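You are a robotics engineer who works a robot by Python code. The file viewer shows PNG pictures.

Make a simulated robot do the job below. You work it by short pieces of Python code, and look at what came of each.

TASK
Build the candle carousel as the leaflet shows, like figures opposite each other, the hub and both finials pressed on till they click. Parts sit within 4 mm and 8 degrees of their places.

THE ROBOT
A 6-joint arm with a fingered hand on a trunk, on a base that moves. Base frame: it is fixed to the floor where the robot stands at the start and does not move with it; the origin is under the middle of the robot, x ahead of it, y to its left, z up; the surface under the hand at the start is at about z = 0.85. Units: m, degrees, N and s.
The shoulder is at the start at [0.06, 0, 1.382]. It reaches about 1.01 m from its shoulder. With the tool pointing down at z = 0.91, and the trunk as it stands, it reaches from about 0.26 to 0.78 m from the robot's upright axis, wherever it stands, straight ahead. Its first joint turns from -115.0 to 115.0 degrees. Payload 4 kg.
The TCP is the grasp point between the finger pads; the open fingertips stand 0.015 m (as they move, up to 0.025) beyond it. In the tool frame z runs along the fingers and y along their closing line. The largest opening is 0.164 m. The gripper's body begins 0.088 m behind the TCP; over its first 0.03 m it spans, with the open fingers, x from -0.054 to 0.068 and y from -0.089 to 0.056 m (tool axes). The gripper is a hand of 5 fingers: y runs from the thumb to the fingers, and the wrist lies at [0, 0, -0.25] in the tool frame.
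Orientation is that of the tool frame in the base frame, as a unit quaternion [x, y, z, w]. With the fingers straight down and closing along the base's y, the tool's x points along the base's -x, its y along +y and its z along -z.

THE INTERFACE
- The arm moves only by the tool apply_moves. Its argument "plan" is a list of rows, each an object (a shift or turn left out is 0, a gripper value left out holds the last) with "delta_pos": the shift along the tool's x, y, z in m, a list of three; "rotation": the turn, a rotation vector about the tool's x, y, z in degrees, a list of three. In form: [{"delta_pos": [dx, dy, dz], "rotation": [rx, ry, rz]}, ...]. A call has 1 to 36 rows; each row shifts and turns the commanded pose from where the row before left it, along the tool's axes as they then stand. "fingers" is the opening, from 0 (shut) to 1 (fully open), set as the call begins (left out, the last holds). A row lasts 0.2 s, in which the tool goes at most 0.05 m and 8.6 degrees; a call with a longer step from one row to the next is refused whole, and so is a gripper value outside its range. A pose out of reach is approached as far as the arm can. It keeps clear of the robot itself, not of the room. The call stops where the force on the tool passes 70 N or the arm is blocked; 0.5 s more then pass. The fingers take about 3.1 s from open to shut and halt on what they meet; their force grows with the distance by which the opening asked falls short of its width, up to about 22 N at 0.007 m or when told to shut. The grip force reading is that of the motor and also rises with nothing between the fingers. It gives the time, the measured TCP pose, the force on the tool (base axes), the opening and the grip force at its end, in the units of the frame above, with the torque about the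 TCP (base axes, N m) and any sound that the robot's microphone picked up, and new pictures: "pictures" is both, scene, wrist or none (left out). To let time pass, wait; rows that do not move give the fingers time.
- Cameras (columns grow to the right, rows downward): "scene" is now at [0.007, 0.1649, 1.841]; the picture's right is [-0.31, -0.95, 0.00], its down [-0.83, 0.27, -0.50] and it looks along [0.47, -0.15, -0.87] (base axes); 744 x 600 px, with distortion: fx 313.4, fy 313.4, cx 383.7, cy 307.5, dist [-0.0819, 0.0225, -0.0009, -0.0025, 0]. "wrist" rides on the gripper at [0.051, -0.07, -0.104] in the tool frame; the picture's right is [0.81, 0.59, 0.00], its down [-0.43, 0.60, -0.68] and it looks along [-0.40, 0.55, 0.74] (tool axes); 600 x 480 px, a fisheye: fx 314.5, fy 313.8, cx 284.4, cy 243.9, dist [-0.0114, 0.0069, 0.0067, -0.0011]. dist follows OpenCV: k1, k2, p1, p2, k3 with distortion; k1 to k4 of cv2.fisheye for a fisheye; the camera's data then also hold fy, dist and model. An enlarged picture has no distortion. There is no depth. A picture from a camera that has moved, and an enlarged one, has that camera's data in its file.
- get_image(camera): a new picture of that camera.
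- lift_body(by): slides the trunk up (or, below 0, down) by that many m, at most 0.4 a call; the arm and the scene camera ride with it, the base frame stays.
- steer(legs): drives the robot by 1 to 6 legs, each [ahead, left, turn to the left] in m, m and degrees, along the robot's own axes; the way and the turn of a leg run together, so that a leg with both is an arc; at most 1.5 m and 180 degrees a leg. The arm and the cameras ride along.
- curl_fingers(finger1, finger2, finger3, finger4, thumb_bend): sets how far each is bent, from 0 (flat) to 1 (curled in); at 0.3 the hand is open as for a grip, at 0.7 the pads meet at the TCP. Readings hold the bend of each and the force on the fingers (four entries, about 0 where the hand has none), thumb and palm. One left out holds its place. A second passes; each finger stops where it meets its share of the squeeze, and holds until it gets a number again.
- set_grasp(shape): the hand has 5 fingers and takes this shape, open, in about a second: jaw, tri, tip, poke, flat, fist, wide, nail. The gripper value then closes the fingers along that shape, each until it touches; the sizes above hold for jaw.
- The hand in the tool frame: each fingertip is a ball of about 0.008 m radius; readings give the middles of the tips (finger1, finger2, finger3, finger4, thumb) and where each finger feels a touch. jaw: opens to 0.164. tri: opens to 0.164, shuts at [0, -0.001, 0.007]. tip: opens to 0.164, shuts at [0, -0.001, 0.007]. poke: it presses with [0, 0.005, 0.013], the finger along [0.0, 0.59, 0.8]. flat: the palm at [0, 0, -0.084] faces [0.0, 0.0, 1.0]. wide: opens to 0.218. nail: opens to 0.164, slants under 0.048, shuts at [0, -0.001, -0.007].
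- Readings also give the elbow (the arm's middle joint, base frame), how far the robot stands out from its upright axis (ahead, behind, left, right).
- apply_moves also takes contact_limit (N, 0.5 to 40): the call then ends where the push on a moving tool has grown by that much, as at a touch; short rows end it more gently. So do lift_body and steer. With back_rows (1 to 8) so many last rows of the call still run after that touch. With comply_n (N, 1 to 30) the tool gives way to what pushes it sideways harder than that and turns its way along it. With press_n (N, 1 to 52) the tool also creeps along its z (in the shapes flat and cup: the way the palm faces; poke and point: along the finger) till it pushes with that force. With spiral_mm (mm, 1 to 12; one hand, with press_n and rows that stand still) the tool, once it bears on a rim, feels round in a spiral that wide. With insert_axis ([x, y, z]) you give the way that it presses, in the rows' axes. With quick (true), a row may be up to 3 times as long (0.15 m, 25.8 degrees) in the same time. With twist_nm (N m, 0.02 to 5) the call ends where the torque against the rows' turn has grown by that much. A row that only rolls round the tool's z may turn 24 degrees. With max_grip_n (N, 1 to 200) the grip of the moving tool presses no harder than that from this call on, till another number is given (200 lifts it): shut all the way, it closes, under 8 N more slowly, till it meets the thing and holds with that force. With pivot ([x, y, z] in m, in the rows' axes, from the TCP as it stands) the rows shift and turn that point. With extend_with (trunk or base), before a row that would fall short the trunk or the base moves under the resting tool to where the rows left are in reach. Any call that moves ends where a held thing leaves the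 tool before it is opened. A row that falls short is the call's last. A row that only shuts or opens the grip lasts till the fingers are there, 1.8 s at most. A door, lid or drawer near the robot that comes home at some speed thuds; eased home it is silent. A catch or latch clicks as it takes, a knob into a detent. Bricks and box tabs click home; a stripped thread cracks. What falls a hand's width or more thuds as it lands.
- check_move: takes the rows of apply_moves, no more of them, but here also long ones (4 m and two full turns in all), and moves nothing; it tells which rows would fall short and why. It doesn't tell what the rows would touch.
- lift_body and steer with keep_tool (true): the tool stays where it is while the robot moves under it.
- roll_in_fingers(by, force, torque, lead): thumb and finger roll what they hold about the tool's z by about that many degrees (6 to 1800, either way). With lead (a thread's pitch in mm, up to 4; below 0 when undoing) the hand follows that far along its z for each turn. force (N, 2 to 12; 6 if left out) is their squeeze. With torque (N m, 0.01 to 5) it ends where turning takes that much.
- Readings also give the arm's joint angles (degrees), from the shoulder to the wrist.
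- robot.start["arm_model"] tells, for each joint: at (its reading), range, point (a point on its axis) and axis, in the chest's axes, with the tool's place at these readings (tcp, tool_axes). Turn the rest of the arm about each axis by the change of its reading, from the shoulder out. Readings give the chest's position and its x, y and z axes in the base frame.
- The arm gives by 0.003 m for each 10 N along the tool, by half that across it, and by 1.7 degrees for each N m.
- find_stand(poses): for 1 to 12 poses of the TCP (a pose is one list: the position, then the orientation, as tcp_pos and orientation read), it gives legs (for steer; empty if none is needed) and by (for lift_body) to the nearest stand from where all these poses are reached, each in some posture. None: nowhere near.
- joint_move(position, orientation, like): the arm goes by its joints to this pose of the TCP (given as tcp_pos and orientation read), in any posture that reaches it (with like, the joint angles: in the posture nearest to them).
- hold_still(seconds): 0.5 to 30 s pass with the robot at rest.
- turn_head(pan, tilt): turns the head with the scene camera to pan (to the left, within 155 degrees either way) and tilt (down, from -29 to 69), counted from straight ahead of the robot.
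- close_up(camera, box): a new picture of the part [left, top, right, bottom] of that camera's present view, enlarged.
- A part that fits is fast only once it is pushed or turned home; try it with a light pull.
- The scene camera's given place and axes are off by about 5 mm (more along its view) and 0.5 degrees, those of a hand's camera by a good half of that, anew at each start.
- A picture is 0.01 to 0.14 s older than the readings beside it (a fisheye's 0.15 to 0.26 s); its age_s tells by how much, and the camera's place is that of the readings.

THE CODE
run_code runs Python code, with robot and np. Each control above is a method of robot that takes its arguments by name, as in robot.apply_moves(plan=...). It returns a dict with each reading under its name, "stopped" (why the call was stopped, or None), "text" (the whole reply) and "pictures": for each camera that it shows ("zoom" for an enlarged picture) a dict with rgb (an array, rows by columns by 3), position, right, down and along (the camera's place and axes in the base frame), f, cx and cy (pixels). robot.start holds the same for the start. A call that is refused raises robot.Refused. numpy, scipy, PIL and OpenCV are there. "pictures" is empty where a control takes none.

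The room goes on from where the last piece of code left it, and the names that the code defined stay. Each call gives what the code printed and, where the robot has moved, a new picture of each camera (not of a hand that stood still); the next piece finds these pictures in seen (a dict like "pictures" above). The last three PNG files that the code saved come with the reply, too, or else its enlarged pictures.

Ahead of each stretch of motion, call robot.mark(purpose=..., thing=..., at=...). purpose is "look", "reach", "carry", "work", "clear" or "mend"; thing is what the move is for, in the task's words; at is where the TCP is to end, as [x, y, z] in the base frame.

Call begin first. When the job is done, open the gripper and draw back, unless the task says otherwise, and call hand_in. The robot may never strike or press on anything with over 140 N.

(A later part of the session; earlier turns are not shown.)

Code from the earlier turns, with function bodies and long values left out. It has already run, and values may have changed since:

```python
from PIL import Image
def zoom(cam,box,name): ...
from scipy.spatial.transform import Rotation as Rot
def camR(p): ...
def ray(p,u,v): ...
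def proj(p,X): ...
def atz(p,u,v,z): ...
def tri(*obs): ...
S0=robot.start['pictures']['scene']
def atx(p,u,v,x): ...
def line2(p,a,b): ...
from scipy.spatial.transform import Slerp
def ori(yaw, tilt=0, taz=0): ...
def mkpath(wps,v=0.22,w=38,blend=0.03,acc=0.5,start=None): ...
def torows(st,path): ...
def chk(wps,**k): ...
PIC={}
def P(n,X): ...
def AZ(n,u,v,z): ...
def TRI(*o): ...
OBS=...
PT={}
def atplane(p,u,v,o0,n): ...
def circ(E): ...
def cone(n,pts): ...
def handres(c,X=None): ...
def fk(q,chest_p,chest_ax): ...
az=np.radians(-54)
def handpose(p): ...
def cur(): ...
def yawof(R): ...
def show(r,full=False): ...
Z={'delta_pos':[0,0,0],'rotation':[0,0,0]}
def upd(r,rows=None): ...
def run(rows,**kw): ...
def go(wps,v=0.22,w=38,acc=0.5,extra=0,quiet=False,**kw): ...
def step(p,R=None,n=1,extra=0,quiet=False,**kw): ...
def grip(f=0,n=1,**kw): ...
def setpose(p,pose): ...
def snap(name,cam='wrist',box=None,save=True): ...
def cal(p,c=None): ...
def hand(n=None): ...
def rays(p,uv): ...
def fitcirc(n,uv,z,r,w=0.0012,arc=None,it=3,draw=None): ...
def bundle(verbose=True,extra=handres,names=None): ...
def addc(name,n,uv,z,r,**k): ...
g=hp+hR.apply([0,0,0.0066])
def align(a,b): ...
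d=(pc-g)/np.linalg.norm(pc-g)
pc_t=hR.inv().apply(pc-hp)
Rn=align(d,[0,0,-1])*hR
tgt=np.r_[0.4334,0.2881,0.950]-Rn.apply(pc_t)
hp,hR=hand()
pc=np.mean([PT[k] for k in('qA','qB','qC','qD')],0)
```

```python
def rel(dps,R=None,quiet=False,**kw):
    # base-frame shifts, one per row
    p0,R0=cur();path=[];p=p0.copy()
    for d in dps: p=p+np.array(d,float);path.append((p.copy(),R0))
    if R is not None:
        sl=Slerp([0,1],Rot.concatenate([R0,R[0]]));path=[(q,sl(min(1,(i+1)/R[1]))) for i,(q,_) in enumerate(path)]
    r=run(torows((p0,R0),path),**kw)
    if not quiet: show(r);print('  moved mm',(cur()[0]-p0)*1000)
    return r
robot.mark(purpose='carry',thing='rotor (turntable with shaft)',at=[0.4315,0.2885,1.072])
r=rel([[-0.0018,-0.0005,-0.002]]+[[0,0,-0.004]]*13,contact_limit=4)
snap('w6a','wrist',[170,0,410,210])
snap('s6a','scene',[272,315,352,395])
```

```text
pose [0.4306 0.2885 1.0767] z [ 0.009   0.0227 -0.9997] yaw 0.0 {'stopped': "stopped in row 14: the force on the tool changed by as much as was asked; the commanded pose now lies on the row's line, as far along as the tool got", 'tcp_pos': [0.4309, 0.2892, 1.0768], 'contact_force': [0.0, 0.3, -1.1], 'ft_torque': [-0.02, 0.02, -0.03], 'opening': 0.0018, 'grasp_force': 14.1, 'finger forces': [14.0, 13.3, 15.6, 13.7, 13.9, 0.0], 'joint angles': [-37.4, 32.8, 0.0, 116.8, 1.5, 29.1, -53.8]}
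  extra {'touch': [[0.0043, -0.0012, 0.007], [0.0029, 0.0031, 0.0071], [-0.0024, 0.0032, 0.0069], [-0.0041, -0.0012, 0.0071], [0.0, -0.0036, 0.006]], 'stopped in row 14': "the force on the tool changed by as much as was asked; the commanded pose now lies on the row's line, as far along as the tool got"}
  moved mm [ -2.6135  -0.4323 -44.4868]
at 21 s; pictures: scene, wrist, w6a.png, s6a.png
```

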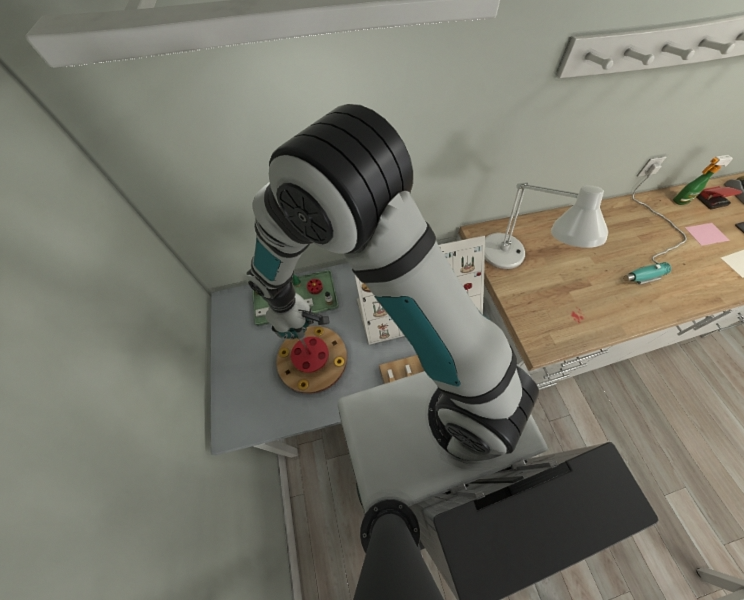

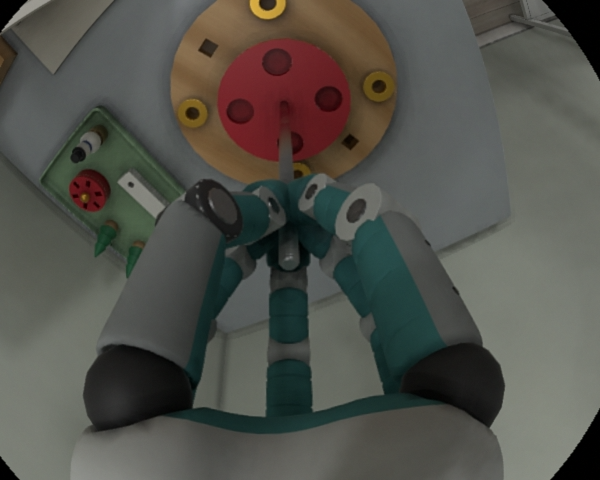

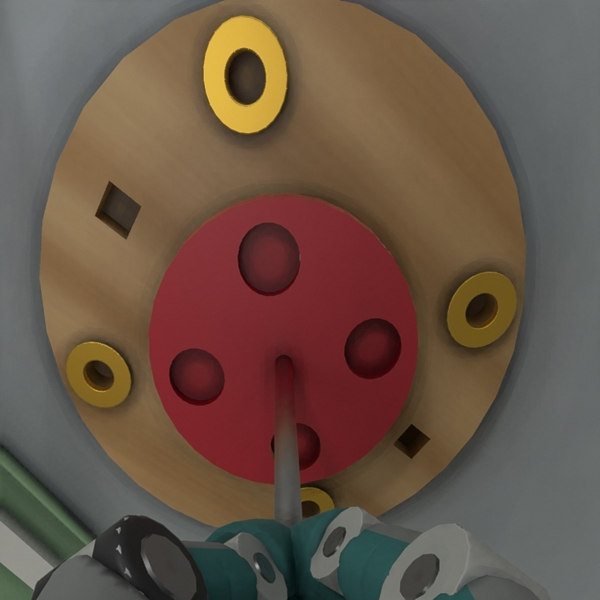

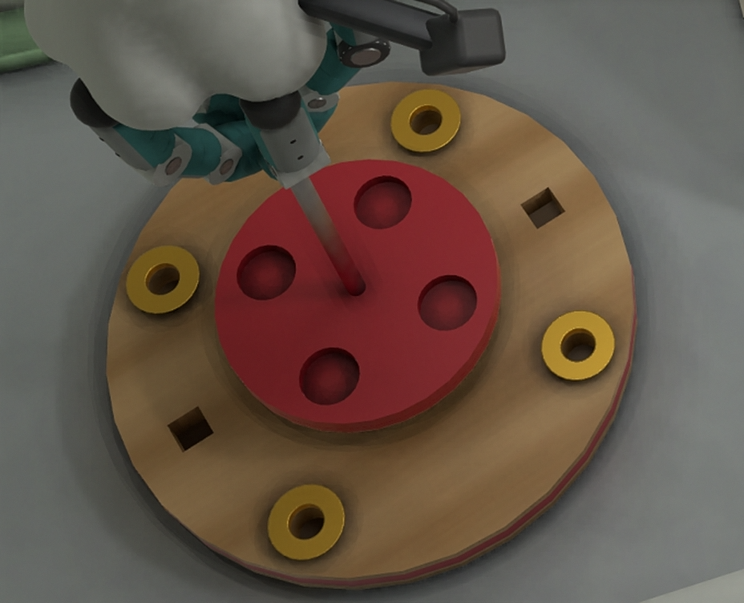

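```python
snap('w6b','wrist',[35,105,175,245])
snap('w6c','wrist',[75,205,165,295])
snap('s6b','scene',[255,265,335,325],save=False)
im=Image.fromarray(PIC['w2d']['rgb']).crop((80,130,360,480)).resize((840,1050),Image.BICUBIC);im.save('crop.png')
```

```text
at 21 s; pictures: w6b.png, w6c.png, crop.png
```

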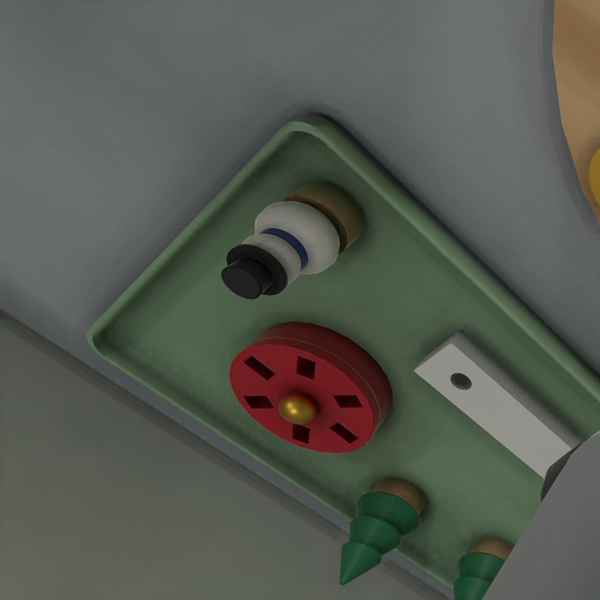

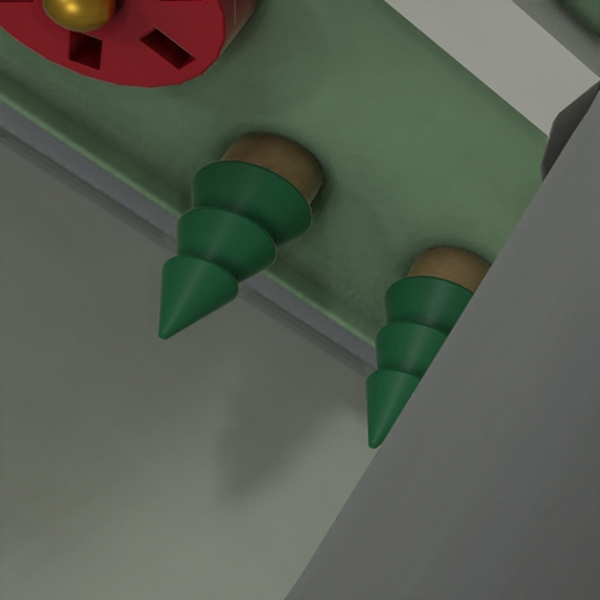

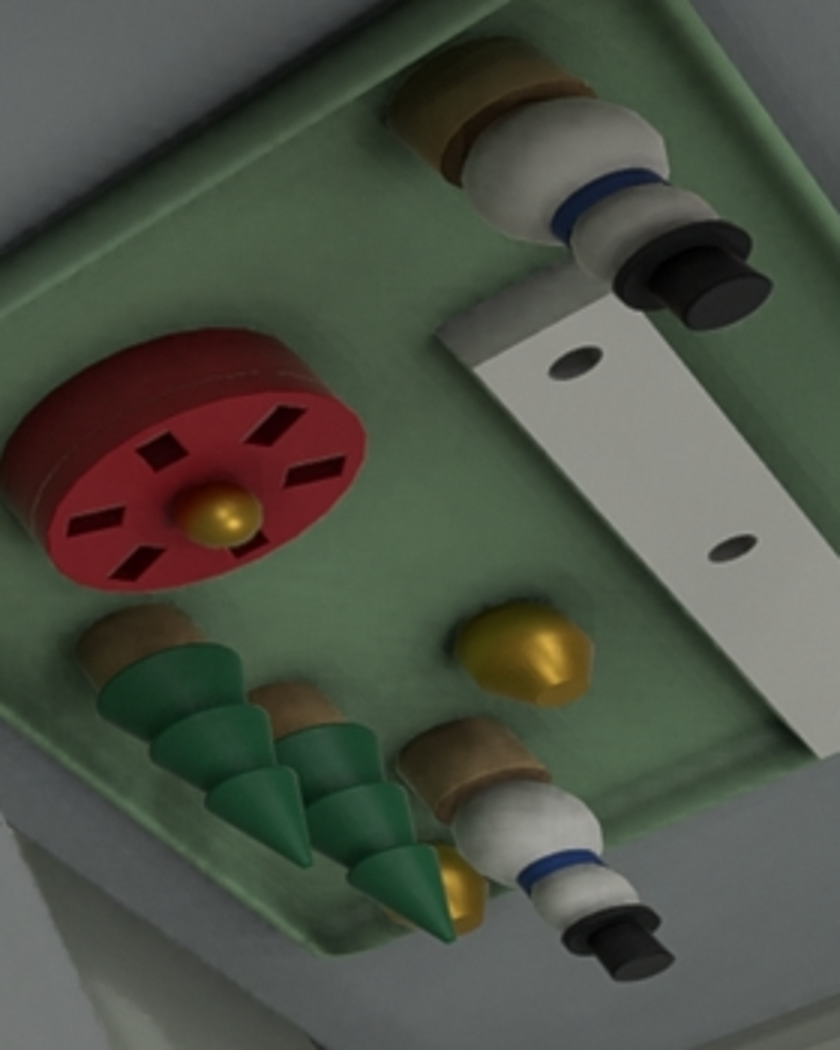

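```python
for a in[('c4','w6a',(245,76)),('c3','w6a',(481,310)),('c1','w6a',(98,374)),('c4','s6a',(578,345)),('c3','s6a',(306,521)),('c2','s6a',(162,279)),('c1','s6a',(426,120))]: addc(*a,.876,.0074,w=0.0009)
OBS['s1']+=[('w6a',118,210)];OBS['s2']+=[('w6a',412.5,441)]
for nm,a,b in[('rC',(268,259),(447,302)),('rB',(196,376),(382,202)),('rD',(372,348),(329,376)),('rA',(295,446),(266,272))]:
    addc(nm,'w6a',a,.905,.0125);addc(nm,'s6a',b,.905,.0125)
OBS['tree2'].append(('w6c',164,336));OBS['tree1'].append(('w6c',374,445));OBS['snow2'].append(('w6b',242,280));OBS['hubball'].append(('w6b',298,408));OBS['beamh3'].append(('w6b',460.5,381))
bundle(verbose=['ctr','rA','rB','rC','rD','tree1','tree2','snow1','snow2','hubball','beamh3'])
def prof(n,axis,pts,sc=1,off=(0,0)):
    p=cal(n);c=np.r_[axis[:2],0];nn=c-p['position'];nn[2]=0;nn/=np.linalg.norm(nn);t=np.array([-nn[1],nn[0],0])
    for k,uv in pts.items():
        X=[atplane(p,u/sc+off[0],v/sc+off[1],c,nn)-c for u,v in uv];print('  ',k,[(round(x@t*1000,1),round(x[2],4)) for x in X])
print('tree2');prof('w6c',PT['tree2'],dict(top=[(162,268),(238,291)],mid=[(178,228),(275,256)],low=[(192,184),(311,218)],base=[(227,148),(322,180)]))
print('snow2');prof('w2d',PT['snow2'],dict(hat=[(686,318),(772,280)],brim=[(616,290),(751,235)],head=[(574,245),(712,208)],scarf=[(553,228),(665,178)],body=[(466,195),(655,125)],basetop=[(447,175),(592,90)],basebot=[(388,118),(535,45)]),3,(80,130))
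print('hub');prof('w2d',PT['hubball'],dict(top=[(49,552),(366,430)],bot=[(2,470),(283,345)],ball=[(175,520),(262,510)]),3,(80,130))
print('fin2');prof('w2d',PT['fin2'],dict(top=[(535,696),(590,676)],mid=[(470,685),(575,625)],bot=[(456,650),(540,603)]),3,(80,130))
```

```text
c4 w6a [244.8  76.8] [0.3887 0.2056 0.876 ] r 7.69 q 0.94
c3 w6a [481.1 310.4] [0.3481 0.3327 0.876 ] r 7.38 q 0.74
c1 w6a [ 98.3 375.2] [0.5159 0.2463 0.876 ] r 7.41 q 0.74
c4 s6a [577.7 344.5] [0.3896 0.2052 0.876 ] r 7.61 q 0.81
c3 s6a [306.1 521.3] [0.349  0.3317 0.876 ] r 7.41 q 0.75
c2 s6a [162.4 278.7] [0.4757 0.3724 0.876 ] r 7.34 q 0.81
c1 s6a [425.3 119.9] [0.5162 0.2459 0.876 ] r 7.37 q 0.82
rC w6a [268.5 260.1] [0.4133 0.2534 0.905 ] r 12.58 q 0.93
rC s6a [446.9 302.2] [0.4136 0.2527 0.905 ] r 12.58 q 0.86
rB w6a [196.6 377.5] [0.4674 0.2704 0.905 ] r 12.6 q 0.92
rB s6a [382.2 202. ] [0.4677 0.2697 0.905 ] r 12.56 q 0.83
rD w6a [372.3 349.2] [0.3964 0.3074 0.905 ] r 12.57 q 0.9
rD s6a [328.8 375.6] [0.3968 0.3066 0.905 ] r 12.57 q 0.85
rA w6a [295.2 447.2] [0.4504 0.3245 0.905 ] r 12.54 q 0.49
rA s6a [265.9 272. ] [0.4509 0.3236 0.905 ] r 12.57 q 0.89
wrist [-2.26 -0.81 -0.53] [0.05 0.13 0.14] sd [0.25 0.77 1.  ] [0.13 0.09 0.07]
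scene [-3.7   2.43  3.28] [ 0.04 -0.36  0.18] sd [2.28 2.52 1.81] [0.14 0.14 0.09]
ctr [0.432  0.289  0.8891] [0.1 0.2 0.1 0.2] sd [1.1 1.2 1.5]
beamh3 [0.649  0.2593 0.8654] [0.6 0.3 0.2 0.3] sd [1.3 1.3 1.5]
hubball [0.7079 0.2227 0.8792] [0.4 0.3 0.3 0.5 0.1] sd [1.3 1.3 1.3]
tree2 [0.7449 0.2832 0.9197] [0.5 0.2 0.2 0.3 0.1] sd [1.3 1.3 1.3]
tree1 [0.7417 0.3386 0.9196] [0.6 0.6 0.1] sd [1.6 1.4 1.5]
snow2 [0.6289 0.184  0.9173] [1.  0.6 0.3 0.1 0.2] sd [1.2 1.2 1.3]
snow1 [0.7227 0.39   0.9159] [0.2 0.3] sd [1.6 1.6 1.8]
rC [0.4134 0.2531 0.9042] [0.  0.1] sd [1.2 1.2 3. ]
rB [0.4676 0.2702 0.9041] [0. 0.] sd [2.  1.4 4.6]
rD [0.3965 0.3071 0.9046] [0. 0.] sd [1.1 1.4 2.4]
rA [0.4504 0.324  0.905 ] [0. 0.] sd [1.4 1.5 2.9]
tree2
   top [(np.float64(-8.7), np.float64(0.9017)), (np.float64(8.4), np.float64(0.8984))]
   mid [(np.float64(-10.9), np.float64(0.8884)), (np.float64(11.3), np.float64(0.8831))]
   low [(np.float64(-14.2), np.float64(0.8736)), (np.float64(13.8), np.float64(0.8661))]
   base [(np.float64(-12.4), np.float64(0.8573)), (np.float64(11.1), np.float64(0.8521))]
snow2
   hat [(np.float64(-6.0), np.float64(0.9165)), (np.float64(5.0), np.float64(0.9185))]
   brim [(np.float64(-9.1), np.float64(0.9057)), (np.float64(8.0), np.float64(0.91))]
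   head [(np.float64(-8.0), np.float64(0.8944)), (np.float64(7.7), np.float64(0.9022))]
   scarf [(np.float64(-8.1), np.float64(0.8895)), (np.float64(7.1), np.float64(0.893))]
   body [(np.float64(-12.5), np.float64(0.8744)), (np.float64(12.1), np.float64(0.8835))]
   basetop [(np.float64(-12.1), np.float64(0.8688)), (np.float64(10.7), np.float64(0.871))]
   basebot [(np.float64(-11.3), np.float64(0.8513)), (np.float64(11.0), np.float64(0.8566))]
hub
   top [(np.float64(-28.1), np.float64(0.8689)), (np.float64(28.2), np.float64(0.8773))]
   bot [(np.float64(-25.7), np.float64(0.8453)), (np.float64(28.3), np.float64(0.8512))]
   ball [(np.float64(-6.5), np.float64(0.8758)), (np.float64(6.1), np.float64(0.8826))]
fin2
   top [(np.float64(-4.4), np.float64(0.8724)), (np.float64(5.8), np.float64(0.8735))]
   mid [(np.float64(-12.2), np.float64(0.8638)), (np.float64(10.6), np.float64(0.8615))]
   bot [(np.float64(-9.6), np.float64(0.8548)), (np.float64(8.8), np.float64(0.8533))]
at 21 s; pictures: none, as the robot has not moved
```

```python
for a,b in[((215,228),(595,8)),((200,415),(510,455)),((215,300),(598,208))]:
    o,n=line2(cal('zw_rack'),a,b);print('edge normal',n,[(x,round(float(o[1]-n[0]*(x-o[0])/n[1]),3)) for x in(0.0,0.05,0.08,0.1,0.12,0.15)])
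print('chest corner',[atz(S0,340,399,z) for z in(1.2,1.25,1.28)])
for st in([0.03,0.2],[0,0.2]):pass
print(robot.find_stand(poses=[[0.752,0.432,0.868,0,1,0,0],[0.652,-0.19,0.94,0,1,0,0],[0.29,0.05,0.89,0,1,0,0],[0.275,-0.22,0.89,0,1,0,0],[0.729,-0.066,1.04,0,1,0,0],[0.433,0.288,1.15,0,1,0,0]])['text'])
# ---- hand model
def fingerrz(rt,zt=0.0065):
    L=[0.055,0.034,0.017];B=np.array([0.046,-0.088]);T=np.array([rt,zt])-B;D=min(np.linalg.norm(T),0.1058)
    qs=np.radians(np.linspace(0,70,141));E=L[0]+L[1]*np.exp(-1j*qs)+L[2]*np.exp(-2j*qs);q=np.interp(-D,-np.abs(E),qs)
    e=L[0]+L[1]*np.exp(-1j*q)+L[2]*np.exp(-2j*q);a=np.arctan2(T[0],T[1])-np.angle(e)
    J=[B]
    for k in range(3):J.append(J[-1]+L[k]*np.array([np.sin(a-k*q),np.cos(a-k*q)]))
    return np.array(J)
FAZ=np.radians([-18,54,126,198,270])
def handspheres(rt):
    rt=np.broadcast_to(rt,5);S=[]
    for i,a in enumerate(FAZ):
        J=fingerrz(rt[i]);e=np.array([np.cos(a),np.sin(a)])
        for k,(m,rad) in enumerate([(6,0.0105),(4,0.0100),(3,0.009)]):
            for t in np.linspace(0,1,m+1)[(1 if k else 0):]:
                x=J[k]+(J[k+1]-J[k])*t;S.append([*(e*x[0]),x[1],rad+(0.001 if i==4 and k<2 else 0),i])
    for a in np.radians(np.arange(0,360,18)):
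        S.append([0.040*np.cos(a),0.040*np.sin(a),-0.102,0.018,5]);S.append([0.03*np.cos(a),0.03*np.sin(a),-0.125,0.02,5])
    S.append([0,0,-0.114,0.03,5])
    for z in np.arange(-0.15,-0.28,-0.02):S.append([0,0,z,0.045 if z>-0.2 else 0.055,6])
    e=np.array([np.cos(az),np.sin(az)])
    for r_,z,rad in[(0.06,-0.125,0.012),(0.075,-0.12,0.012),(0.094,-0.113,0.019)]:S.append([*(e*r_),z,rad,7])
    return np.array(S)
def sd_cyl(X,c,r,z0,z1):
    a=np.hypot(X[:,0]-c[0],X[:,1]-c[1])-r;b=np.abs(X[:,2]-(z0+z1)/2)-(z1-z0)/2
    return np.minimum(np.maximum(a,b),0)+np.hypot(np.maximum(a,0),np.maximum(b,0))
def sd_box(X,c,h,R):
    q=np.abs((X-c)@R)-h;return np.linalg.norm(np.maximum(q,0),axis=1)+np.minimum(q.max(1),0)
def Rz(a):return Rot.from_euler('z',a,degrees=True).as_matrix()
def cyls(c,L):
    c=np.array(c[:2]);return lambda X:np.min([sd_cyl(X,c,*l) for l in L],0)
def box(c,h,yaw=0,R=None):
    c=np.array(c,float);h=np.array(h,float);R=Rz(yaw) if R is None else R;return lambda X:sd_box(X,c,h,R)
def snowman(c,z):return cyls(c,[(0.0125,z,z+0.036),(0.009,z,z+0.056),(0.0058,z,z+0.064)])
def tree(c,z):return cyls(c,[(0.014,z,z+0.024),(0.0112,z,z+0.039),(0.0087,z,z+0.053),(0.0045,z,z+0.066)])
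ENV={}
ENV['table']=lambda X:np.where(X[:,0]>0.17,X[:,2]-0.854,1)
ENV['wall']=lambda X:(0.836+0.05*(X[:,1]-0.62)-X[:,0])
ENV['wallL']=lambda X:(0.63+0.05*(0.83-X[:,0])-X[:,1])
ENV['sill']=box([0.79,0.08,1.66],[0.09,0.48,0.06],-3)
a=PT['leafBL'];b=PT['leafTL'];ey=np.array([np.sin(np.radians(3)),np.cos(np.radians(3)),0]);eu=(b-a)-ey*((b-a)@ey);Ll=np.linalg.norm(eu);eu/=Ll
ENV['leaflet']=box((a+b)/2-ey*0.21,[Ll/2+0.002,0.212,0.004],R=np.array([eu,ey,np.cross(eu,ey)]).T)
ENV['leafback']=box([0.56,-0.12,0.97],[0.035,0.2,0.12],-3)
cs=[AZ('zs_tray',u,v,0.865) for u,v in[(80,245),(562,152),(608,375),(92,491)]];print('tray',np.array(cs))
for i in range(4):
    a,b=cs[i],cs[(i+1)%4];d=b-a;ENV['trayrim%d'%i]=box(np.r_[(a+b)[:2]/2,0.858],[np.linalg.norm(d)/2,0.003,0.008],np.degrees(np.arctan2(d[1],d[0])))
fin1=AZ('zs_tray',111,285,0.8625);print('fin1',fin1,PT['fin2'])
ENV['fin1']=cyls(fin1,[(0.012,0.85,0.868),(0.007,0.85,0.874)]);ENV['fin2']=cyls(PT['fin2'],[(0.012,0.85,0.868),(0.007,0.85,0.874)])
ENV['hub']=cyls(PT['hubball'],[(0.028,0.85,0.874),(0.007,0.85,0.887)])
d=PT['beamh1']-PT['beamh3'];print('beam',np.linalg.norm(d),np.degrees(np.arctan2(d[1],d[0])))
ENV['beam']=box(np.r_[PT['beamh2'][:2],0.859],[0.103,0.012,0.0065],np.degrees(np.arctan2(d[1],d[0])))
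for k in('tree1','tree2'):ENV[k]=tree(PT[k],0.8535)
for k in('snow1','snow2'):ENV[k]=snowman(PT[k],0.8535)
CT=PT['ctr'].copy()
ENV['base']=cyls(CT,[(0.116,0.85,0.876)]);ENV['platform']=cyls(CT,[(0.06,0.89,0.905)]);ENV['shaft']=cyls(CT,[(0.0036,0.9,1.096)])
for k in('postL','postR'):ENV[k]=cyls(PT[k],[(0.0135,0.87,1.028),(0.004,0.87,1.049)])
def clear(p,R,rt,skip=(),held=None,top=1):
    S=handspheres(rt) if not isinstance(rt,np.ndarray) or rt.ndim==1 else rt
    if held is not None:S=np.vstack([S,held])
    X=R.apply(S[:,:3])+p;out=[]
    for k,f in ENV.items():
        if k in skip:continue
        d=f(X)-S[:,3];i=d.argmin();out.append((round(float(d[i])*1000,1),k,int(S[i,4])))
    return sorted(out)[:top]
print(fingerrz(0.032),fingerrz(0.012))
```

```text
edge normal [0.2174 0.9759 0.0176] [(0.0, -0.168), (0.05, -0.179), (0.08, -0.185), (0.1, -0.19), (0.12, -0.194), (0.15, -0.201)]
edge normal [ 0.6615  0.7499 -0.0026] [(0.0, 0.108), (0.05, 0.064), (0.08, 0.038), (0.1, 0.02), (0.12, 0.002), (0.15, -0.024)]
edge normal [ 0.4408  0.8973 -0.0227] [(0.0, -0.055), (0.05, -0.08), (0.08, -0.095), (0.1, -0.104), (0.12, -0.114), (0.15, -0.129)]
chest corner [array([0.1801, 0.2021, 1.2   ]), array([0.1666, 0.1992, 1.25  ]), array([0.1585, 0.1975, 1.28  ])]
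legs: [[0.075, 0.15, 0.0], [0.0, 0.0, 15.0]]
by: 0.0
tray [[0.785  0.4469 0.865 ]
 [0.7625 0.1493 0.865 ]
 [0.595  0.16   0.865 ]
 [0.6114 0.4578 0.865 ]]
fin1 [0.7514 0.4326 0.8625] [0.6958 0.3527 0.8617]
beam 0.1763613393199214 86.27621272156878
[[ 0.046  -0.088 ]
 [ 0.0587 -0.0345]
 [ 0.0462 -0.0029]
 [ 0.032   0.0065]] [[ 0.046  -0.088 ]
 [ 0.0423 -0.0331]
 [ 0.0258 -0.0034]
 [ 0.012   0.0065]]
at 21 s; pictures: scene, wrist
```

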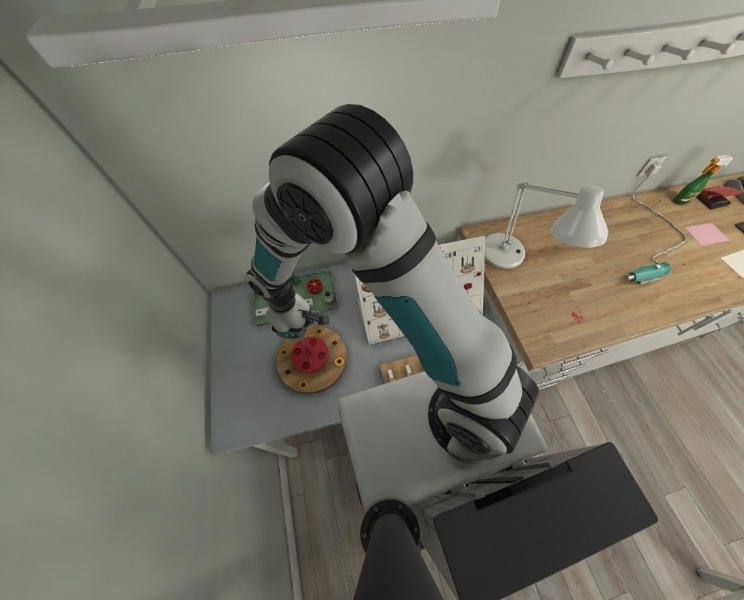

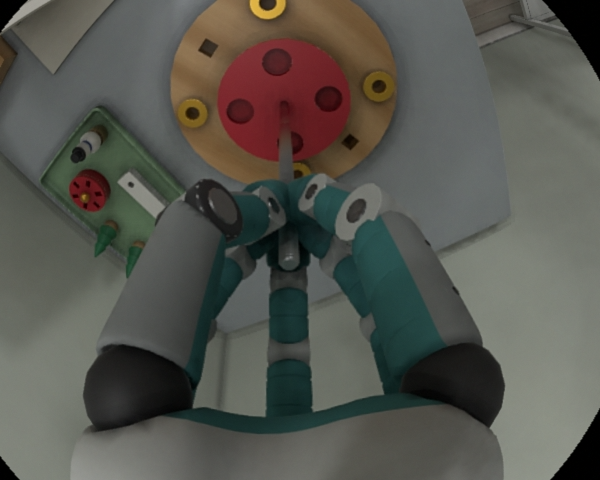

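```python
SH=np.array([0.095,0.195,1.381])
def arm(p,R,sh=None):
    sh=SH if sh is None else sh;z=R.apply([0,0,1]);W=p-0.25*z;w=W-sh;D=np.linalg.norm(w)
    if D>0.76:return D,99,0,None
    h=np.array([w[0],w[1],0]);h/=np.linalg.norm(h);el=np.arctan2(w[2],w@h)+np.arccos((0.355**2+D*D-0.406**2)/(2*0.355*D))
    E=sh+0.355*(h*np.cos(el)+np.array([0,0,np.sin(el)]));f=(W-E)/0.406
    j1=-np.degrees(np.arctan2(h[1],h[0]))
    return D,np.degrees(np.arccos(f@z)),j1,E
HS28=handspheres(0.028);HS20=handspheres(0.0205)
HOLES={62:PT['rA'],152:PT['rD'],242:PT['rC'],332:PT['rB']}
def tcpfor(g,R):return np.array(g)-R.apply([0,0,0.0065])
tilt=18
res={}
for k in('tree2','tree1','snow1','snow2'):
    g=np.r_[PT[k][:2],0.882];L=[]
    for taz in range(0,360,12):
        best=[]
        for relc in(36,-36,108,-108):
          for dd in(-10,0,10):
            yaw=taz+relc+dd-234;R=ori(yaw,tilt,taz);p=tcpfor(g,R);D,pit_,_,_=arm(p,R)
            if D>0.75 or pit_>78:continue
            c=clear(p,R,HS28,skip=(k,))[0];best.append((c,relc+dd))
        if best:L.append((taz,max(best),max([b for b in best if abs(b[1])<60] or [0])))
    print(k)
    for l in L:print('  ',l)
for relc in(26,36,46,-26,-36,-46,108,-108):
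    g=np.r_[HOLES[332][:2],0.927];R=ori(332+relc-234,tilt,332);print(relc,clear(tcpfor(g,R),R,HS28,top=3))
```

```text
tree2
   (72, ((-3.1, 'wall', 6), 108), ((-3.1, 'wall', 6), 36))
   (84, ((-3.6, 'tree1', 1), 98), ((-3.6, 'tree1', 0), 26))
   (96, ((-10.0, 'tree1', 1), 118), ((-10.0, 'tree1', 0), 46))
   (108, ((0.2, 'tree1', 1), 118), ((0.2, 'tree1', 0), 46))
   (120, ((7.1, 'tree1', 2), 118), ((7.1, 'tree1', 1), 46))
   (132, ((4.9, 'tree1', 2), 108), ((4.9, 'tree1', 1), 36))
   (144, ((2.4, 'tree1', 2), 98), ((2.4, 'tree1', 1), 26))
   (156, ((-7.3, 'tree1', 2), 98), ((-7.3, 'tree1', 1), 26))
   (168, ((-4.0, 'tree1', 2), 118), ((-4.0, 'tree1', 1), 46))
   (180, ((3.8, 'tree1', 2), 118), ((3.8, 'tree1', 1), 46))
   (192, ((7.0, 'hub', 3), -98), ((7.0, 'hub', 0), 46))
   (204, ((5.5, 'hub', 3), -108), ((5.5, 'hub', 0), 36))
   (216, ((4.0, 'hub', 3), -118), ((4.0, 'hub', 0), 26))
   (228, ((-2.9, 'hub', 3), -118), ((-2.9, 'hub', 0), 26))
   (240, ((-5.7, 'hub', 3), -98), ((-5.7, 'hub', 0), 46))
   (252, ((-1.4, 'hub', 3), -98), ((-1.4, 'hub', 0), 46))
   (264, ((5.8, 'trayrim0', 2), -98), ((5.0, 'hub', 4), -26))
   (276, ((4.3, 'trayrim0', 3), -36), ((4.3, 'trayrim0', 3), -36))
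   (288, ((-11.2, 'wall', 6), -26), ((-11.2, 'wall', 6), -26))
   (300, ((-27.2, 'wall', 6), 118), ((-27.2, 'wall', 6), -26))
   (312, ((-41.1, 'wall', 6), 118), ((-41.1, 'wall', 6), -26))
tree1
   (84, ((3.8, 'fin2', 0), 98), ((2.8, 'fin2', 4), 26))
   (96, ((-0.4, 'snow1', 1), 98), ((-0.4, 'fin2', 4), 26))
   (108, ((-10.3, 'snow1', 1), 98), ((-10.3, 'snow1', 0), 26))
   (120, ((-4.6, 'snow1', 3), -98), ((-4.6, 'snow1', 0), 46))
   (132, ((-0.2, 'tree2', 3), 46), ((-0.2, 'tree2', 3), 46))
   (144, ((-1.2, 'tree2', 3), 36), ((-1.2, 'tree2', 3), 36))
   (156, ((-2.1, 'tree2', 3), 26), ((-2.1, 'tree2', 3), 26))
   (168, ((-6.1, 'fin2', 1), 98), ((-6.1, 'fin2', 0), 26))
   (180, ((-8.2, 'snow1', 2), 118), ((-8.2, 'snow1', 1), 46))
   (192, ((-6.7, 'snow1', 2), 108), ((-6.7, 'snow1', 1), 36))
   (204, ((-8.1, 'tree2', 3), -46), ((-8.1, 'tree2', 3), -46))
   (216, ((-3.3, 'tree2', 3), -26), ((-3.3, 'tree2', 3), -26))
   (228, ((-1.5, 'tree2', 3), -36), ((-1.5, 'tree2', 3), -36))
   (240, ((1.6, 'tree2', 3), -46), ((1.6, 'tree2', 3), -46))
   (252, ((-2.2, 'snow1', 2), 26), ((-2.2, 'snow1', 2), 26))
   (264, ((-3.6, 'tree2', 3), -118), ((-3.6, 'tree2', 0), 26))
   (276, ((-10.0, 'tree2', 3), -98), ((-11.0, 'tree2', 4), -26))
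   (288, ((-5.2, 'wall', 6), -26), ((-5.2, 'wall', 6), -26))
   (300, ((-21.2, 'wall', 6), 118), ((-21.2, 'wall', 6), -26))
   (312, ((-35.1, 'wall', 6), 118), ((-35.1, 'wall', 6), -26))
snow1
   (84, ((5.4, 'tree1', 3), 118), ((5.4, 'tree1', 2), 46))
   (96, ((7.2, 'tree1', 3), 108), ((7.2, 'tree1', 2), 36))
   (108, ((8.3, 'tree1', 3), 98), ((8.3, 'tree1', 2), 26))
   (120, ((6.8, 'fin1', 2), 98), ((6.8, 'fin1', 1), 26))
   (132, ((5.0, 'fin1', 2), 98), ((5.0, 'fin1', 1), 26))
   (144, ((1.8, 'tree1', 3), 26), ((1.8, 'tree1', 3), 26))
   (156, ((1.8, 'tree1', 3), 46), ((1.8, 'tree1', 3), 46))
   (168, ((4.4, 'fin2', 3), -26), ((4.4, 'fin2', 3), -26))
   (180, ((6.5, 'beam', 3), -98), ((6.5, 'beam', 0), 46))
   (192, ((5.9, 'tree1', 2), -108), ((5.6, 'beam', 4), -36))
   (204, ((3.2, 'tree1', 3), -46), ((3.2, 'tree1', 3), -46))
   (216, ((-4.7, 'tree1', 3), -46), ((-4.7, 'tree1', 3), -46))
   (228, ((-7.4, 'tree1', 3), -26), ((-7.4, 'tree1', 3), -26))
   (240, ((-3.3, 'fin2', 3), -98), ((-3.3, 'fin2', 0), 46))
   (252, ((2.6, 'tree1', 3), -98), ((2.6, 'tree1', 0), 46))
   (264, ((1.0, 'tree1', 3), -108), ((1.0, 'tree1', 0), 36))
   (276, ((-0.5, 'tree1', 3), -118), ((-0.5, 'tree1', 0), 26))
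   (288, ((-10.4, 'tree1', 3), -118), ((-10.4, 'tree1', 0), 26))
   (300, ((-3.8, 'tree1', 3), -98), ((-4.8, 'tree1', 4), -26))
   (312, ((-13.5, 'wall', 6), 118), ((-13.5, 'wall', 6), -26))
snow2
   (0, ((5.8, 'trayrim1', 4), -118), ((5.8, 'trayrim1', 1), 26))
   (12, ((5.8, 'trayrim1', 4), -118), ((5.8, 'trayrim1', 1), 26))
   (24, ((5.8, 'trayrim1', 4), -118), ((5.8, 'trayrim1', 1), 26))
   (36, ((8.0, 'trayrim1', 4), -98), ((8.0, 'trayrim1', 1), 46))
   (48, ((9.7, 'trayrim1', 4), -108), ((9.7, 'trayrim1', 1), 36))
   (60, ((8.7, 'trayrim2', 3), -46), ((8.7, 'trayrim2', 3), -46))
   (72, ((6.2, 'trayrim2', 4), 46), ((6.2, 'trayrim2', 4), 46))
   (84, ((5.9, 'trayrim2', 4), 46), ((5.9, 'trayrim2', 4), 46))
   (96, ((5.9, 'trayrim2', 4), 46), ((5.9, 'trayrim2', 4), 46))
   (108, ((4.4, 'trayrim2', 4), 36), ((4.4, 'trayrim2', 4), 36))
   (120, ((3.1, 'trayrim2', 4), 26), ((3.1, 'trayrim2', 4), 26))
   (132, ((2.7, 'trayrim2', 3), -118), ((2.7, 'trayrim2', 0), 26))
   (144, ((1.6, 'trayrim2', 3), -118), ((1.6, 'trayrim2', 0), 26))
   (156, ((0.1, 'trayrim2', 4), -46), ((0.1, 'trayrim2', 4), -46))
   (168, ((-0.4, 'trayrim2', 4), -46), ((-0.4, 'trayrim2', 4), -46))
   (180, ((-0.7, 'trayrim2', 4), -26), ((-0.7, 'trayrim2', 4), -26))
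   (192, ((-0.0, 'trayrim2', 4), -26), ((-0.0, 'trayrim2', 4), -26))
   (204, ((0.6, 'trayrim1', 4), -26), ((0.6, 'trayrim1', 4), -26))
   (216, ((-7.6, 'leaflet', 6), 118), ((-7.6, 'leaflet', 6), -26))
   (228, ((-20.0, 'leaflet', 6), 118), ((-20.0, 'leaflet', 6), 46))
   (240, ((-26.1, 'leaflet', 6), 118), ((-26.1, 'leaflet', 6), 46))
   (252, ((-21.8, 'leaflet', 6), 118), ((-21.8, 'leaflet', 6), 46))
   (264, ((-14.3, 'leafback', 6), 118), ((-14.3, 'leafback', 6), 46))
   (276, ((-6.3, 'leafback', 6), 118), ((-6.3, 'leafback', 6), 46))
   (288, ((-1.5, 'trayrim1', 4), -26), ((-1.5, 'trayrim1', 4), -26))
   (300, ((-0.5, 'trayrim1', 4), -26), ((-0.5, 'trayrim1', 4), -26))
   (312, ((1.3, 'trayrim1', 3), -98), ((1.3, 'trayrim1', 0), 46))
   (324, ((2.9, 'trayrim1', 2), 118), ((2.9, 'trayrim1', 1), 46))
   (336, ((4.3, 'trayrim1', 1), 108), ((4.3, 'trayrim1', 0), 36))
   (348, ((5.4, 'trayrim1', 3), -118), ((5.4, 'trayrim1', 0), 26))
26 [(6.0, 'platform', 0), (6.2, 'shaft', 2), (33.5, 'base', 0)]
36 [(6.0, 'platform', 0), (12.3, 'shaft', 2), (33.3, 'base', 0)]
46 [(6.0, 'platform', 0), (6.2, 'shaft', 3), (33.5, 'base', 0)]
-26 [(6.0, 'platform', 4), (6.2, 'shaft', 2), (33.5, 'base', 4)]
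-36 [(6.0, 'platform', 4), (12.3, 'shaft', 1), (33.3, 'base', 4)]
-46 [(6.0, 'platform', 4), (6.2, 'shaft', 1), (33.5, 'base', 4)]
108 [(6.0, 'platform', 1), (12.3, 'shaft', 3), (33.3, 'base', 1)]
-108 [(6.0, 'platform', 3), (12.3, 'shaft', 0), (33.3, 'base', 3)]
at 21 s; pictures: none, as the robot has not moved
```

```python
def pathclear(path,rt,skip=(),held=None,top=3):
    S=handspheres(rt);best={};Dm=0;pm=0
    pts=[]
    for (p,R),(q,Q) in zip(path[:-1],path[1:]):
        pts+=[(p,R),((p+q)/2,Slerp([0,1],Rot.concatenate([R,Q]))(0.5))]
    pts.append(path[-1])
    for i,(p,R) in enumerate(pts):
        for d,k,j in clear(p,R,S,skip,held,top=4):
            if k not in best or d<best[k][0]:best[k]=(d,k,j,i//2)
    print('clearance',sorted(best.values())[:top])
def plan(wps,rt,skip=(),held=None,top=4,**k):
    st,path=mkpath(wps,**k);pathclear([st]+path,rt,skip,held,top);rows=torows(st,path)
    print(len(rows),'rows;',robot.check_move(plan=rows[:36])['text'].split('\nfingertips')[0])
def go(wps,v=0.22,w=38,acc=0.5,extra=0,pre=0,quiet=False,**kw):
    st,path=mkpath(wps,v=v,w=w,acc=acc);rows=[Z]*pre+torows(st,path)+[Z]*extra
    assert len(rows)<=36,len(rows)
    r=run(rows,**kw)
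    if not quiet:
        show(r);p,R=cur();print('  err mm',(p-path[-1][0])*1000,'deg',np.degrees((R*path[-1][1].inv()).as_rotvec()))
    return r
def tori(taz,relc,tilt=18):return ori(taz+relc-234,tilt,taz)
p,R=cur()
Rg=tori(56,108);g=np.r_[PT['snow2'][:2],0.8815];pg=tcpfor(g,Rg);print(pg)
wp=[(p+[0,0,0.055],R,0.1),([0.55,0.235,1.10],tori(56,135,9),0.2),(pg+[0,0,0.075],Rg,0.18),(pg,Rg,0.07)]
plan(wp,0.028,acc=0.45)
```

```text
[0.63   0.1857 0.8877]
clearance [(5.1, 'snow2', 1, 19), (7.8, 'trayrim2', 0, 22), (9.8, 'table', 1, 22), (12.1, 'trayrim1', 2, 22)]
22 rows; every row is in reach
at 21 s; pictures: scene, wrist
```

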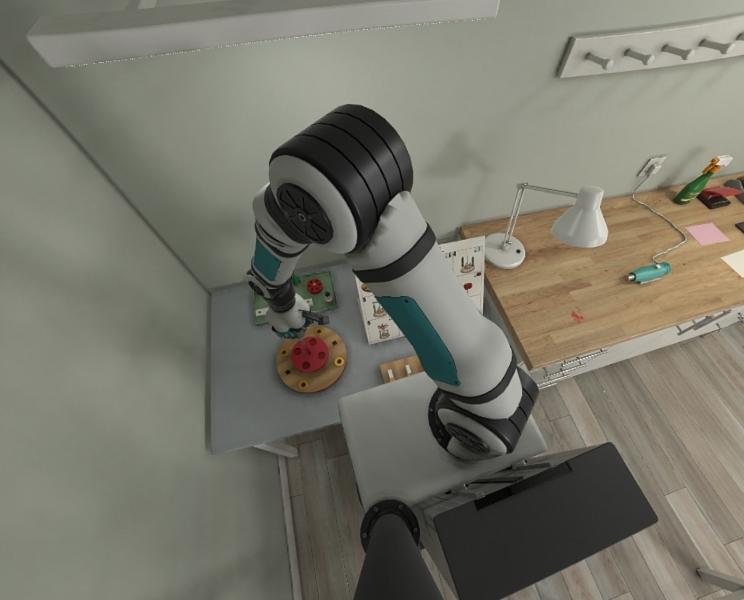

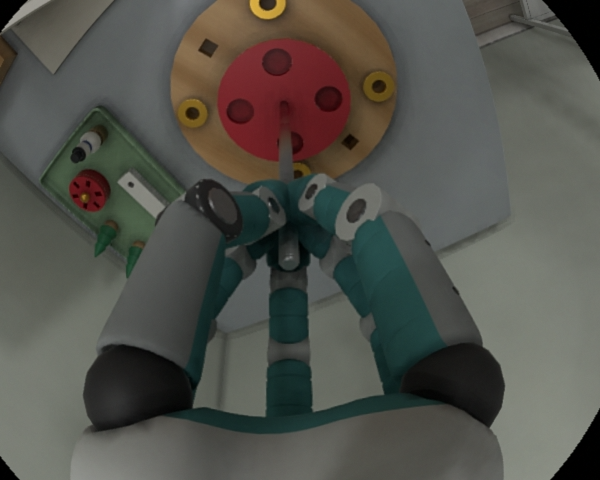

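```python
wp=[(p+[0,0,0.055],R,0.1),([0.56,0.23,1.08],tori(56,130,10),0.2),(pg+[0,0,0.095],Rg,0.18),(pg+[0,0,0.05],Rg,0.1)]
robot.mark(purpose='reach',thing='snowman',at=(pg+[0,0,0.05]).tolist())
r=go(wp,acc=0.45,pre=2,fingers=0.25)
snap('w7a','wrist',[200,90,380,270])
snap('s7a','scene',[272,315,352,395])
snap('s7b','scene',[285,250,365,320])
```

```text
pose [0.6305 0.1853 0.9381] z [-0.1711 -0.2584 -0.9507] yaw -70.07 {'stopped': None, 'tcp_pos': [0.6309, 0.186, 0.938], 'contact_force': [-0.4, 0.6, -0.5], 'ft_torque': [-0.03, -0.02, -0.02], 'opening': 0.0402, 'grasp_force': 0.2, 'finger forces': [0.1, 0.0, 0.1, 0.0, 0.1, 0.0], 'joint angles': [-22.1, 74.1, 0.0, 61.7, -11.7, 59.6, 9.6]}
  err mm [ 0.5714 -0.4328  0.4656] deg [-0.1432 -0.1107 -0.0389]
at 27 s; pictures: scene, wrist, w7a.png, s7a.png, s7b.png
```

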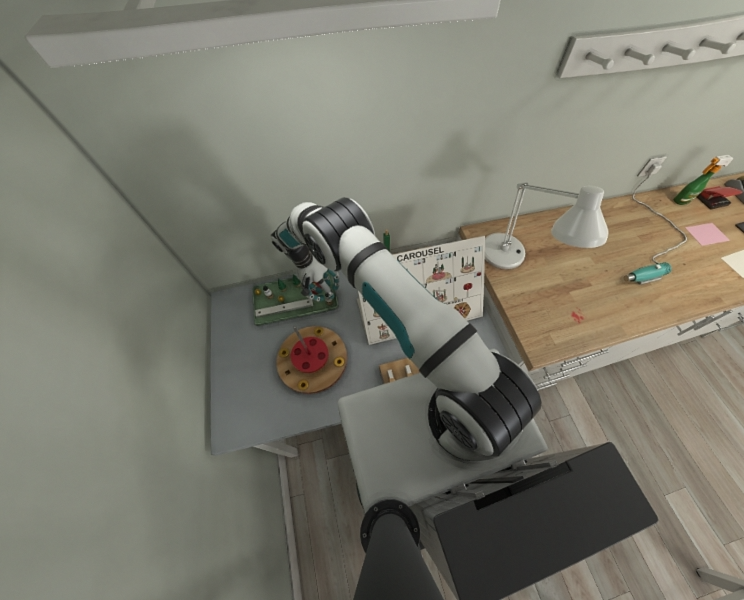

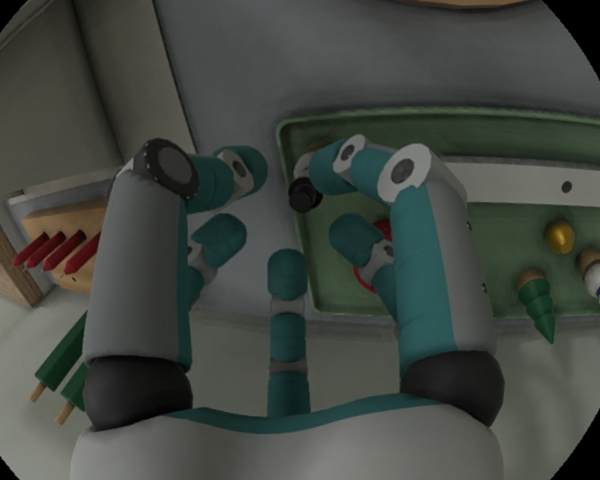

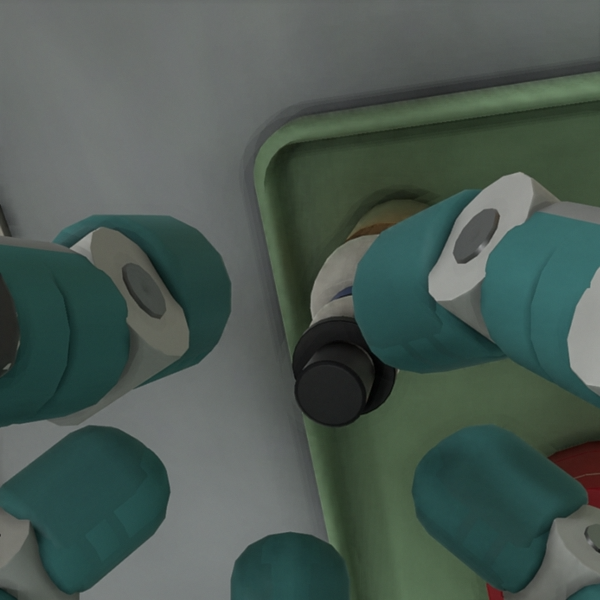

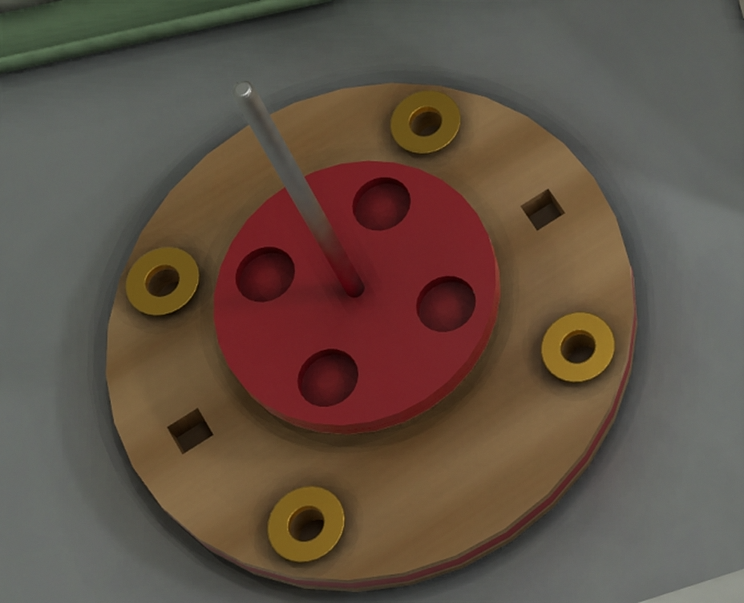

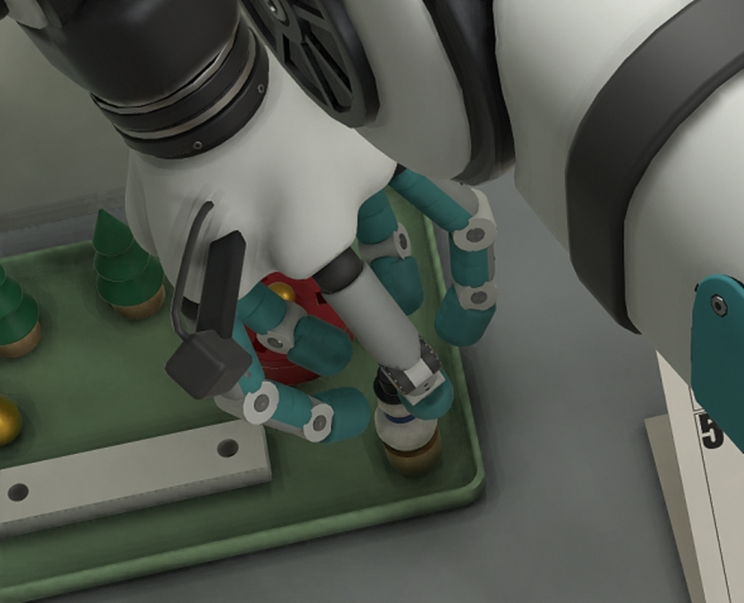

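```python
snap('w7b','wrist',[0,190,130,320])
snap('w7c','wrist',[470,150,600,350])
snap('w7d','wrist',[10,310,130,430])
```

```text
at 27 s; pictures: w7b.png, w7c.png, w7d.png
```

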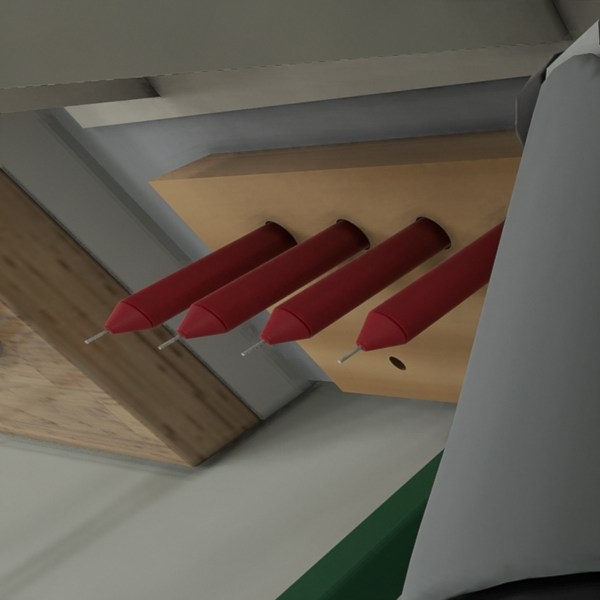

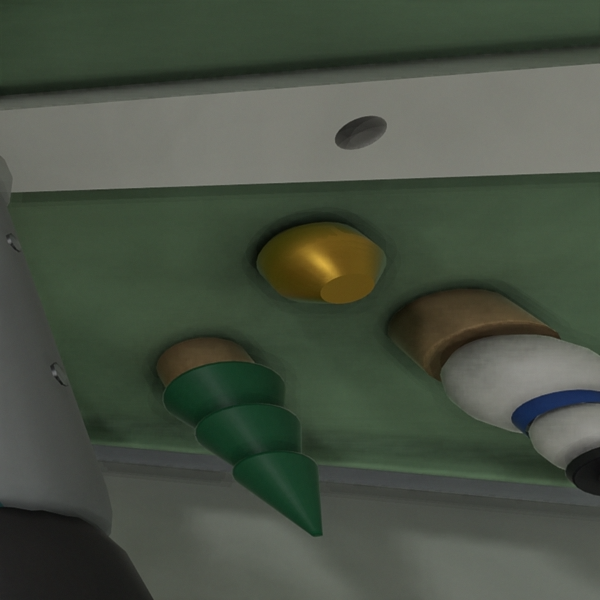

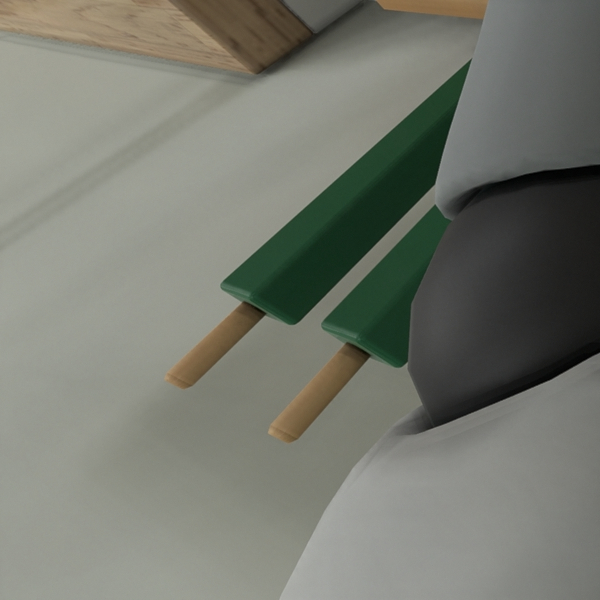

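```python
OBS['snow2'].append(('w7a',329,393))
OBS['tree1'].append(('w7c',319,535));OBS['beamh2']+=[('w7c',360.5,132.5),('s7b',17,492)];OBS['beamh3'].append(('s7b',227,448))
OBS['fin2top']=[('w7c',347,289),('s4b',91,56)];OBS['tree2'].append(('s7b',102,210))
OBS['postR'].append(('w7d',177,385));OBS['postL'].append(('w7d',281,438))
OBS['cand1']=[('w1e',570,184),('w2c',103,214),('w7b',86,342)]
OBS['cand2']=[('w1a',420,313),('w2c',230,341),('w7b',160,348)]
OBS['cand3']=[('w2c',333,444),('w3b',305,54),('w7b',244,354)]
OBS['cand4']=[('w2c',420,531),('w3b',393,147),('w7b',340,362)]
for k in('cand1','cand2'):PT.pop(k)
for a in[('c4','s7a',(577,347)),('c3','s7a',(305,523)),('c2','s7a',(162,281)),('c1','s7a',(425,121))]: addc(*a,.876,.0074,w=0.0009)
bundle(verbose=['snow2','tree1','tree2','beamh2','fin2top','postR','postL','cand1','cand2','cand3','cand4','ctr'])
def holes(n,guess,z=0.9045):
    H=[fitcirc(n,uv,z,.0125) for uv in guess];C=np.array([h[1] for h in H]);c=C.mean(0)
    print(n,'holes',np.round(C[:,:2],4).tolist(),'q',[round(h[3],2) for h in H],'centre',c,'az',np.round(np.degrees(np.arctan2(*(C-c)[:,[1,0]].T))%360,1));return C
HC=holes('s7a',[(265,273),(327,377),(445,304),(381,204)])
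print('shaft top',AZ('s7a',243,89,1.095))
hp,hR=hand();print('hand',hp,cur()[0],'snowman from here',AZ('w7a',329,393,PT['snow2'][2]))
```

```text
c4 s7a [577.6 346.3] [0.3891 0.2055 0.876 ] r 7.56 q 0.72
c3 s7a [305.7 523.3] [0.3485 0.3321 0.876 ] r 7.44 q 0.83
c2 s7a [161.9 280.4] [0.4751 0.3728 0.876 ] r 7.38 q 0.78
c1 s7a [425.2 121.1] [0.5158 0.2461 0.876 ] r 7.44 q 0.72
wrist [-2.44 -0.33  0.15] [0.03 0.2  0.14] sd [0.23 0.64 0.68] [0.1  0.08 0.07]
scene [-4.23  1.89  3.72] [ 0.   -0.4   0.13] sd [2.14 2.39 1.72] [0.13 0.12 0.08]
postL [ 0.7319 -0.0094  1.0473] [0.5 0.2 0.4 0.4 0.4] sd [0.6 0.7 0.9]
postR [ 0.7294 -0.0639  1.0469] [0.4 0.2 0.1] sd [0.8 0.7 1. ]
ctr [0.4321 0.29   0.889 ] [0.1 0.2 0.2 0.2] sd [0.8 0.7 1.4]
beamh2 [0.6548 0.3487 0.8645] [0.2 0.1 0.5 0.2 0.3 0.4] sd [1.  0.8 1.4]
tree2 [0.7449 0.2844 0.9194] [0.4 0.2 0.2 0.3 0.2 0.3] sd [1.  0.7 1.2]
tree1 [0.7416 0.34   0.9193] [0.6 0.4 0.  0.1] sd [1.3 0.8 1.3]
snow2 [0.6291 0.1852 0.917 ] [1.  0.4 0.3 0.1 0.1 0.2] sd [0.8 0.6 1. ]
fin2top [0.694  0.352  0.8763] [0. 0.] sd [1.8 1.2 2.3]
cand1 [ 0.6528 -0.1908  0.9463] [0.1 0.2 0.2] sd [0.7 0.6 1.2]
cand2 [ 0.6554 -0.1402  0.9464] [0.2 0.1 0.2] sd [0.7 0.7 1.1]
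cand3 [ 0.6578 -0.0907  0.9461] [0.2 0.2 0.1] sd [0.7 0.7 1. ]
cand4 [ 0.6603 -0.0408  0.9464] [0.2 0.3 0.2] sd [0.7 0.8 0.9]
s7a holes [[0.4506, 0.3253], [0.3967, 0.3083], [0.4137, 0.2544], [0.4677, 0.2714]] q [0.85, 0.93, 0.85, 0.86] centre [0.4322 0.2898 0.9045] az [ 62.5 152.5 242.5 332.5]
shaft top [0.4328 0.2892 1.095 ]
hand [0.6311 0.185  0.9387] [0.6305 0.1853 0.9381] snowman from here [0.6293 0.1852 0.917 ]
at 27 s; pictures: none, as the robot has not moved
```

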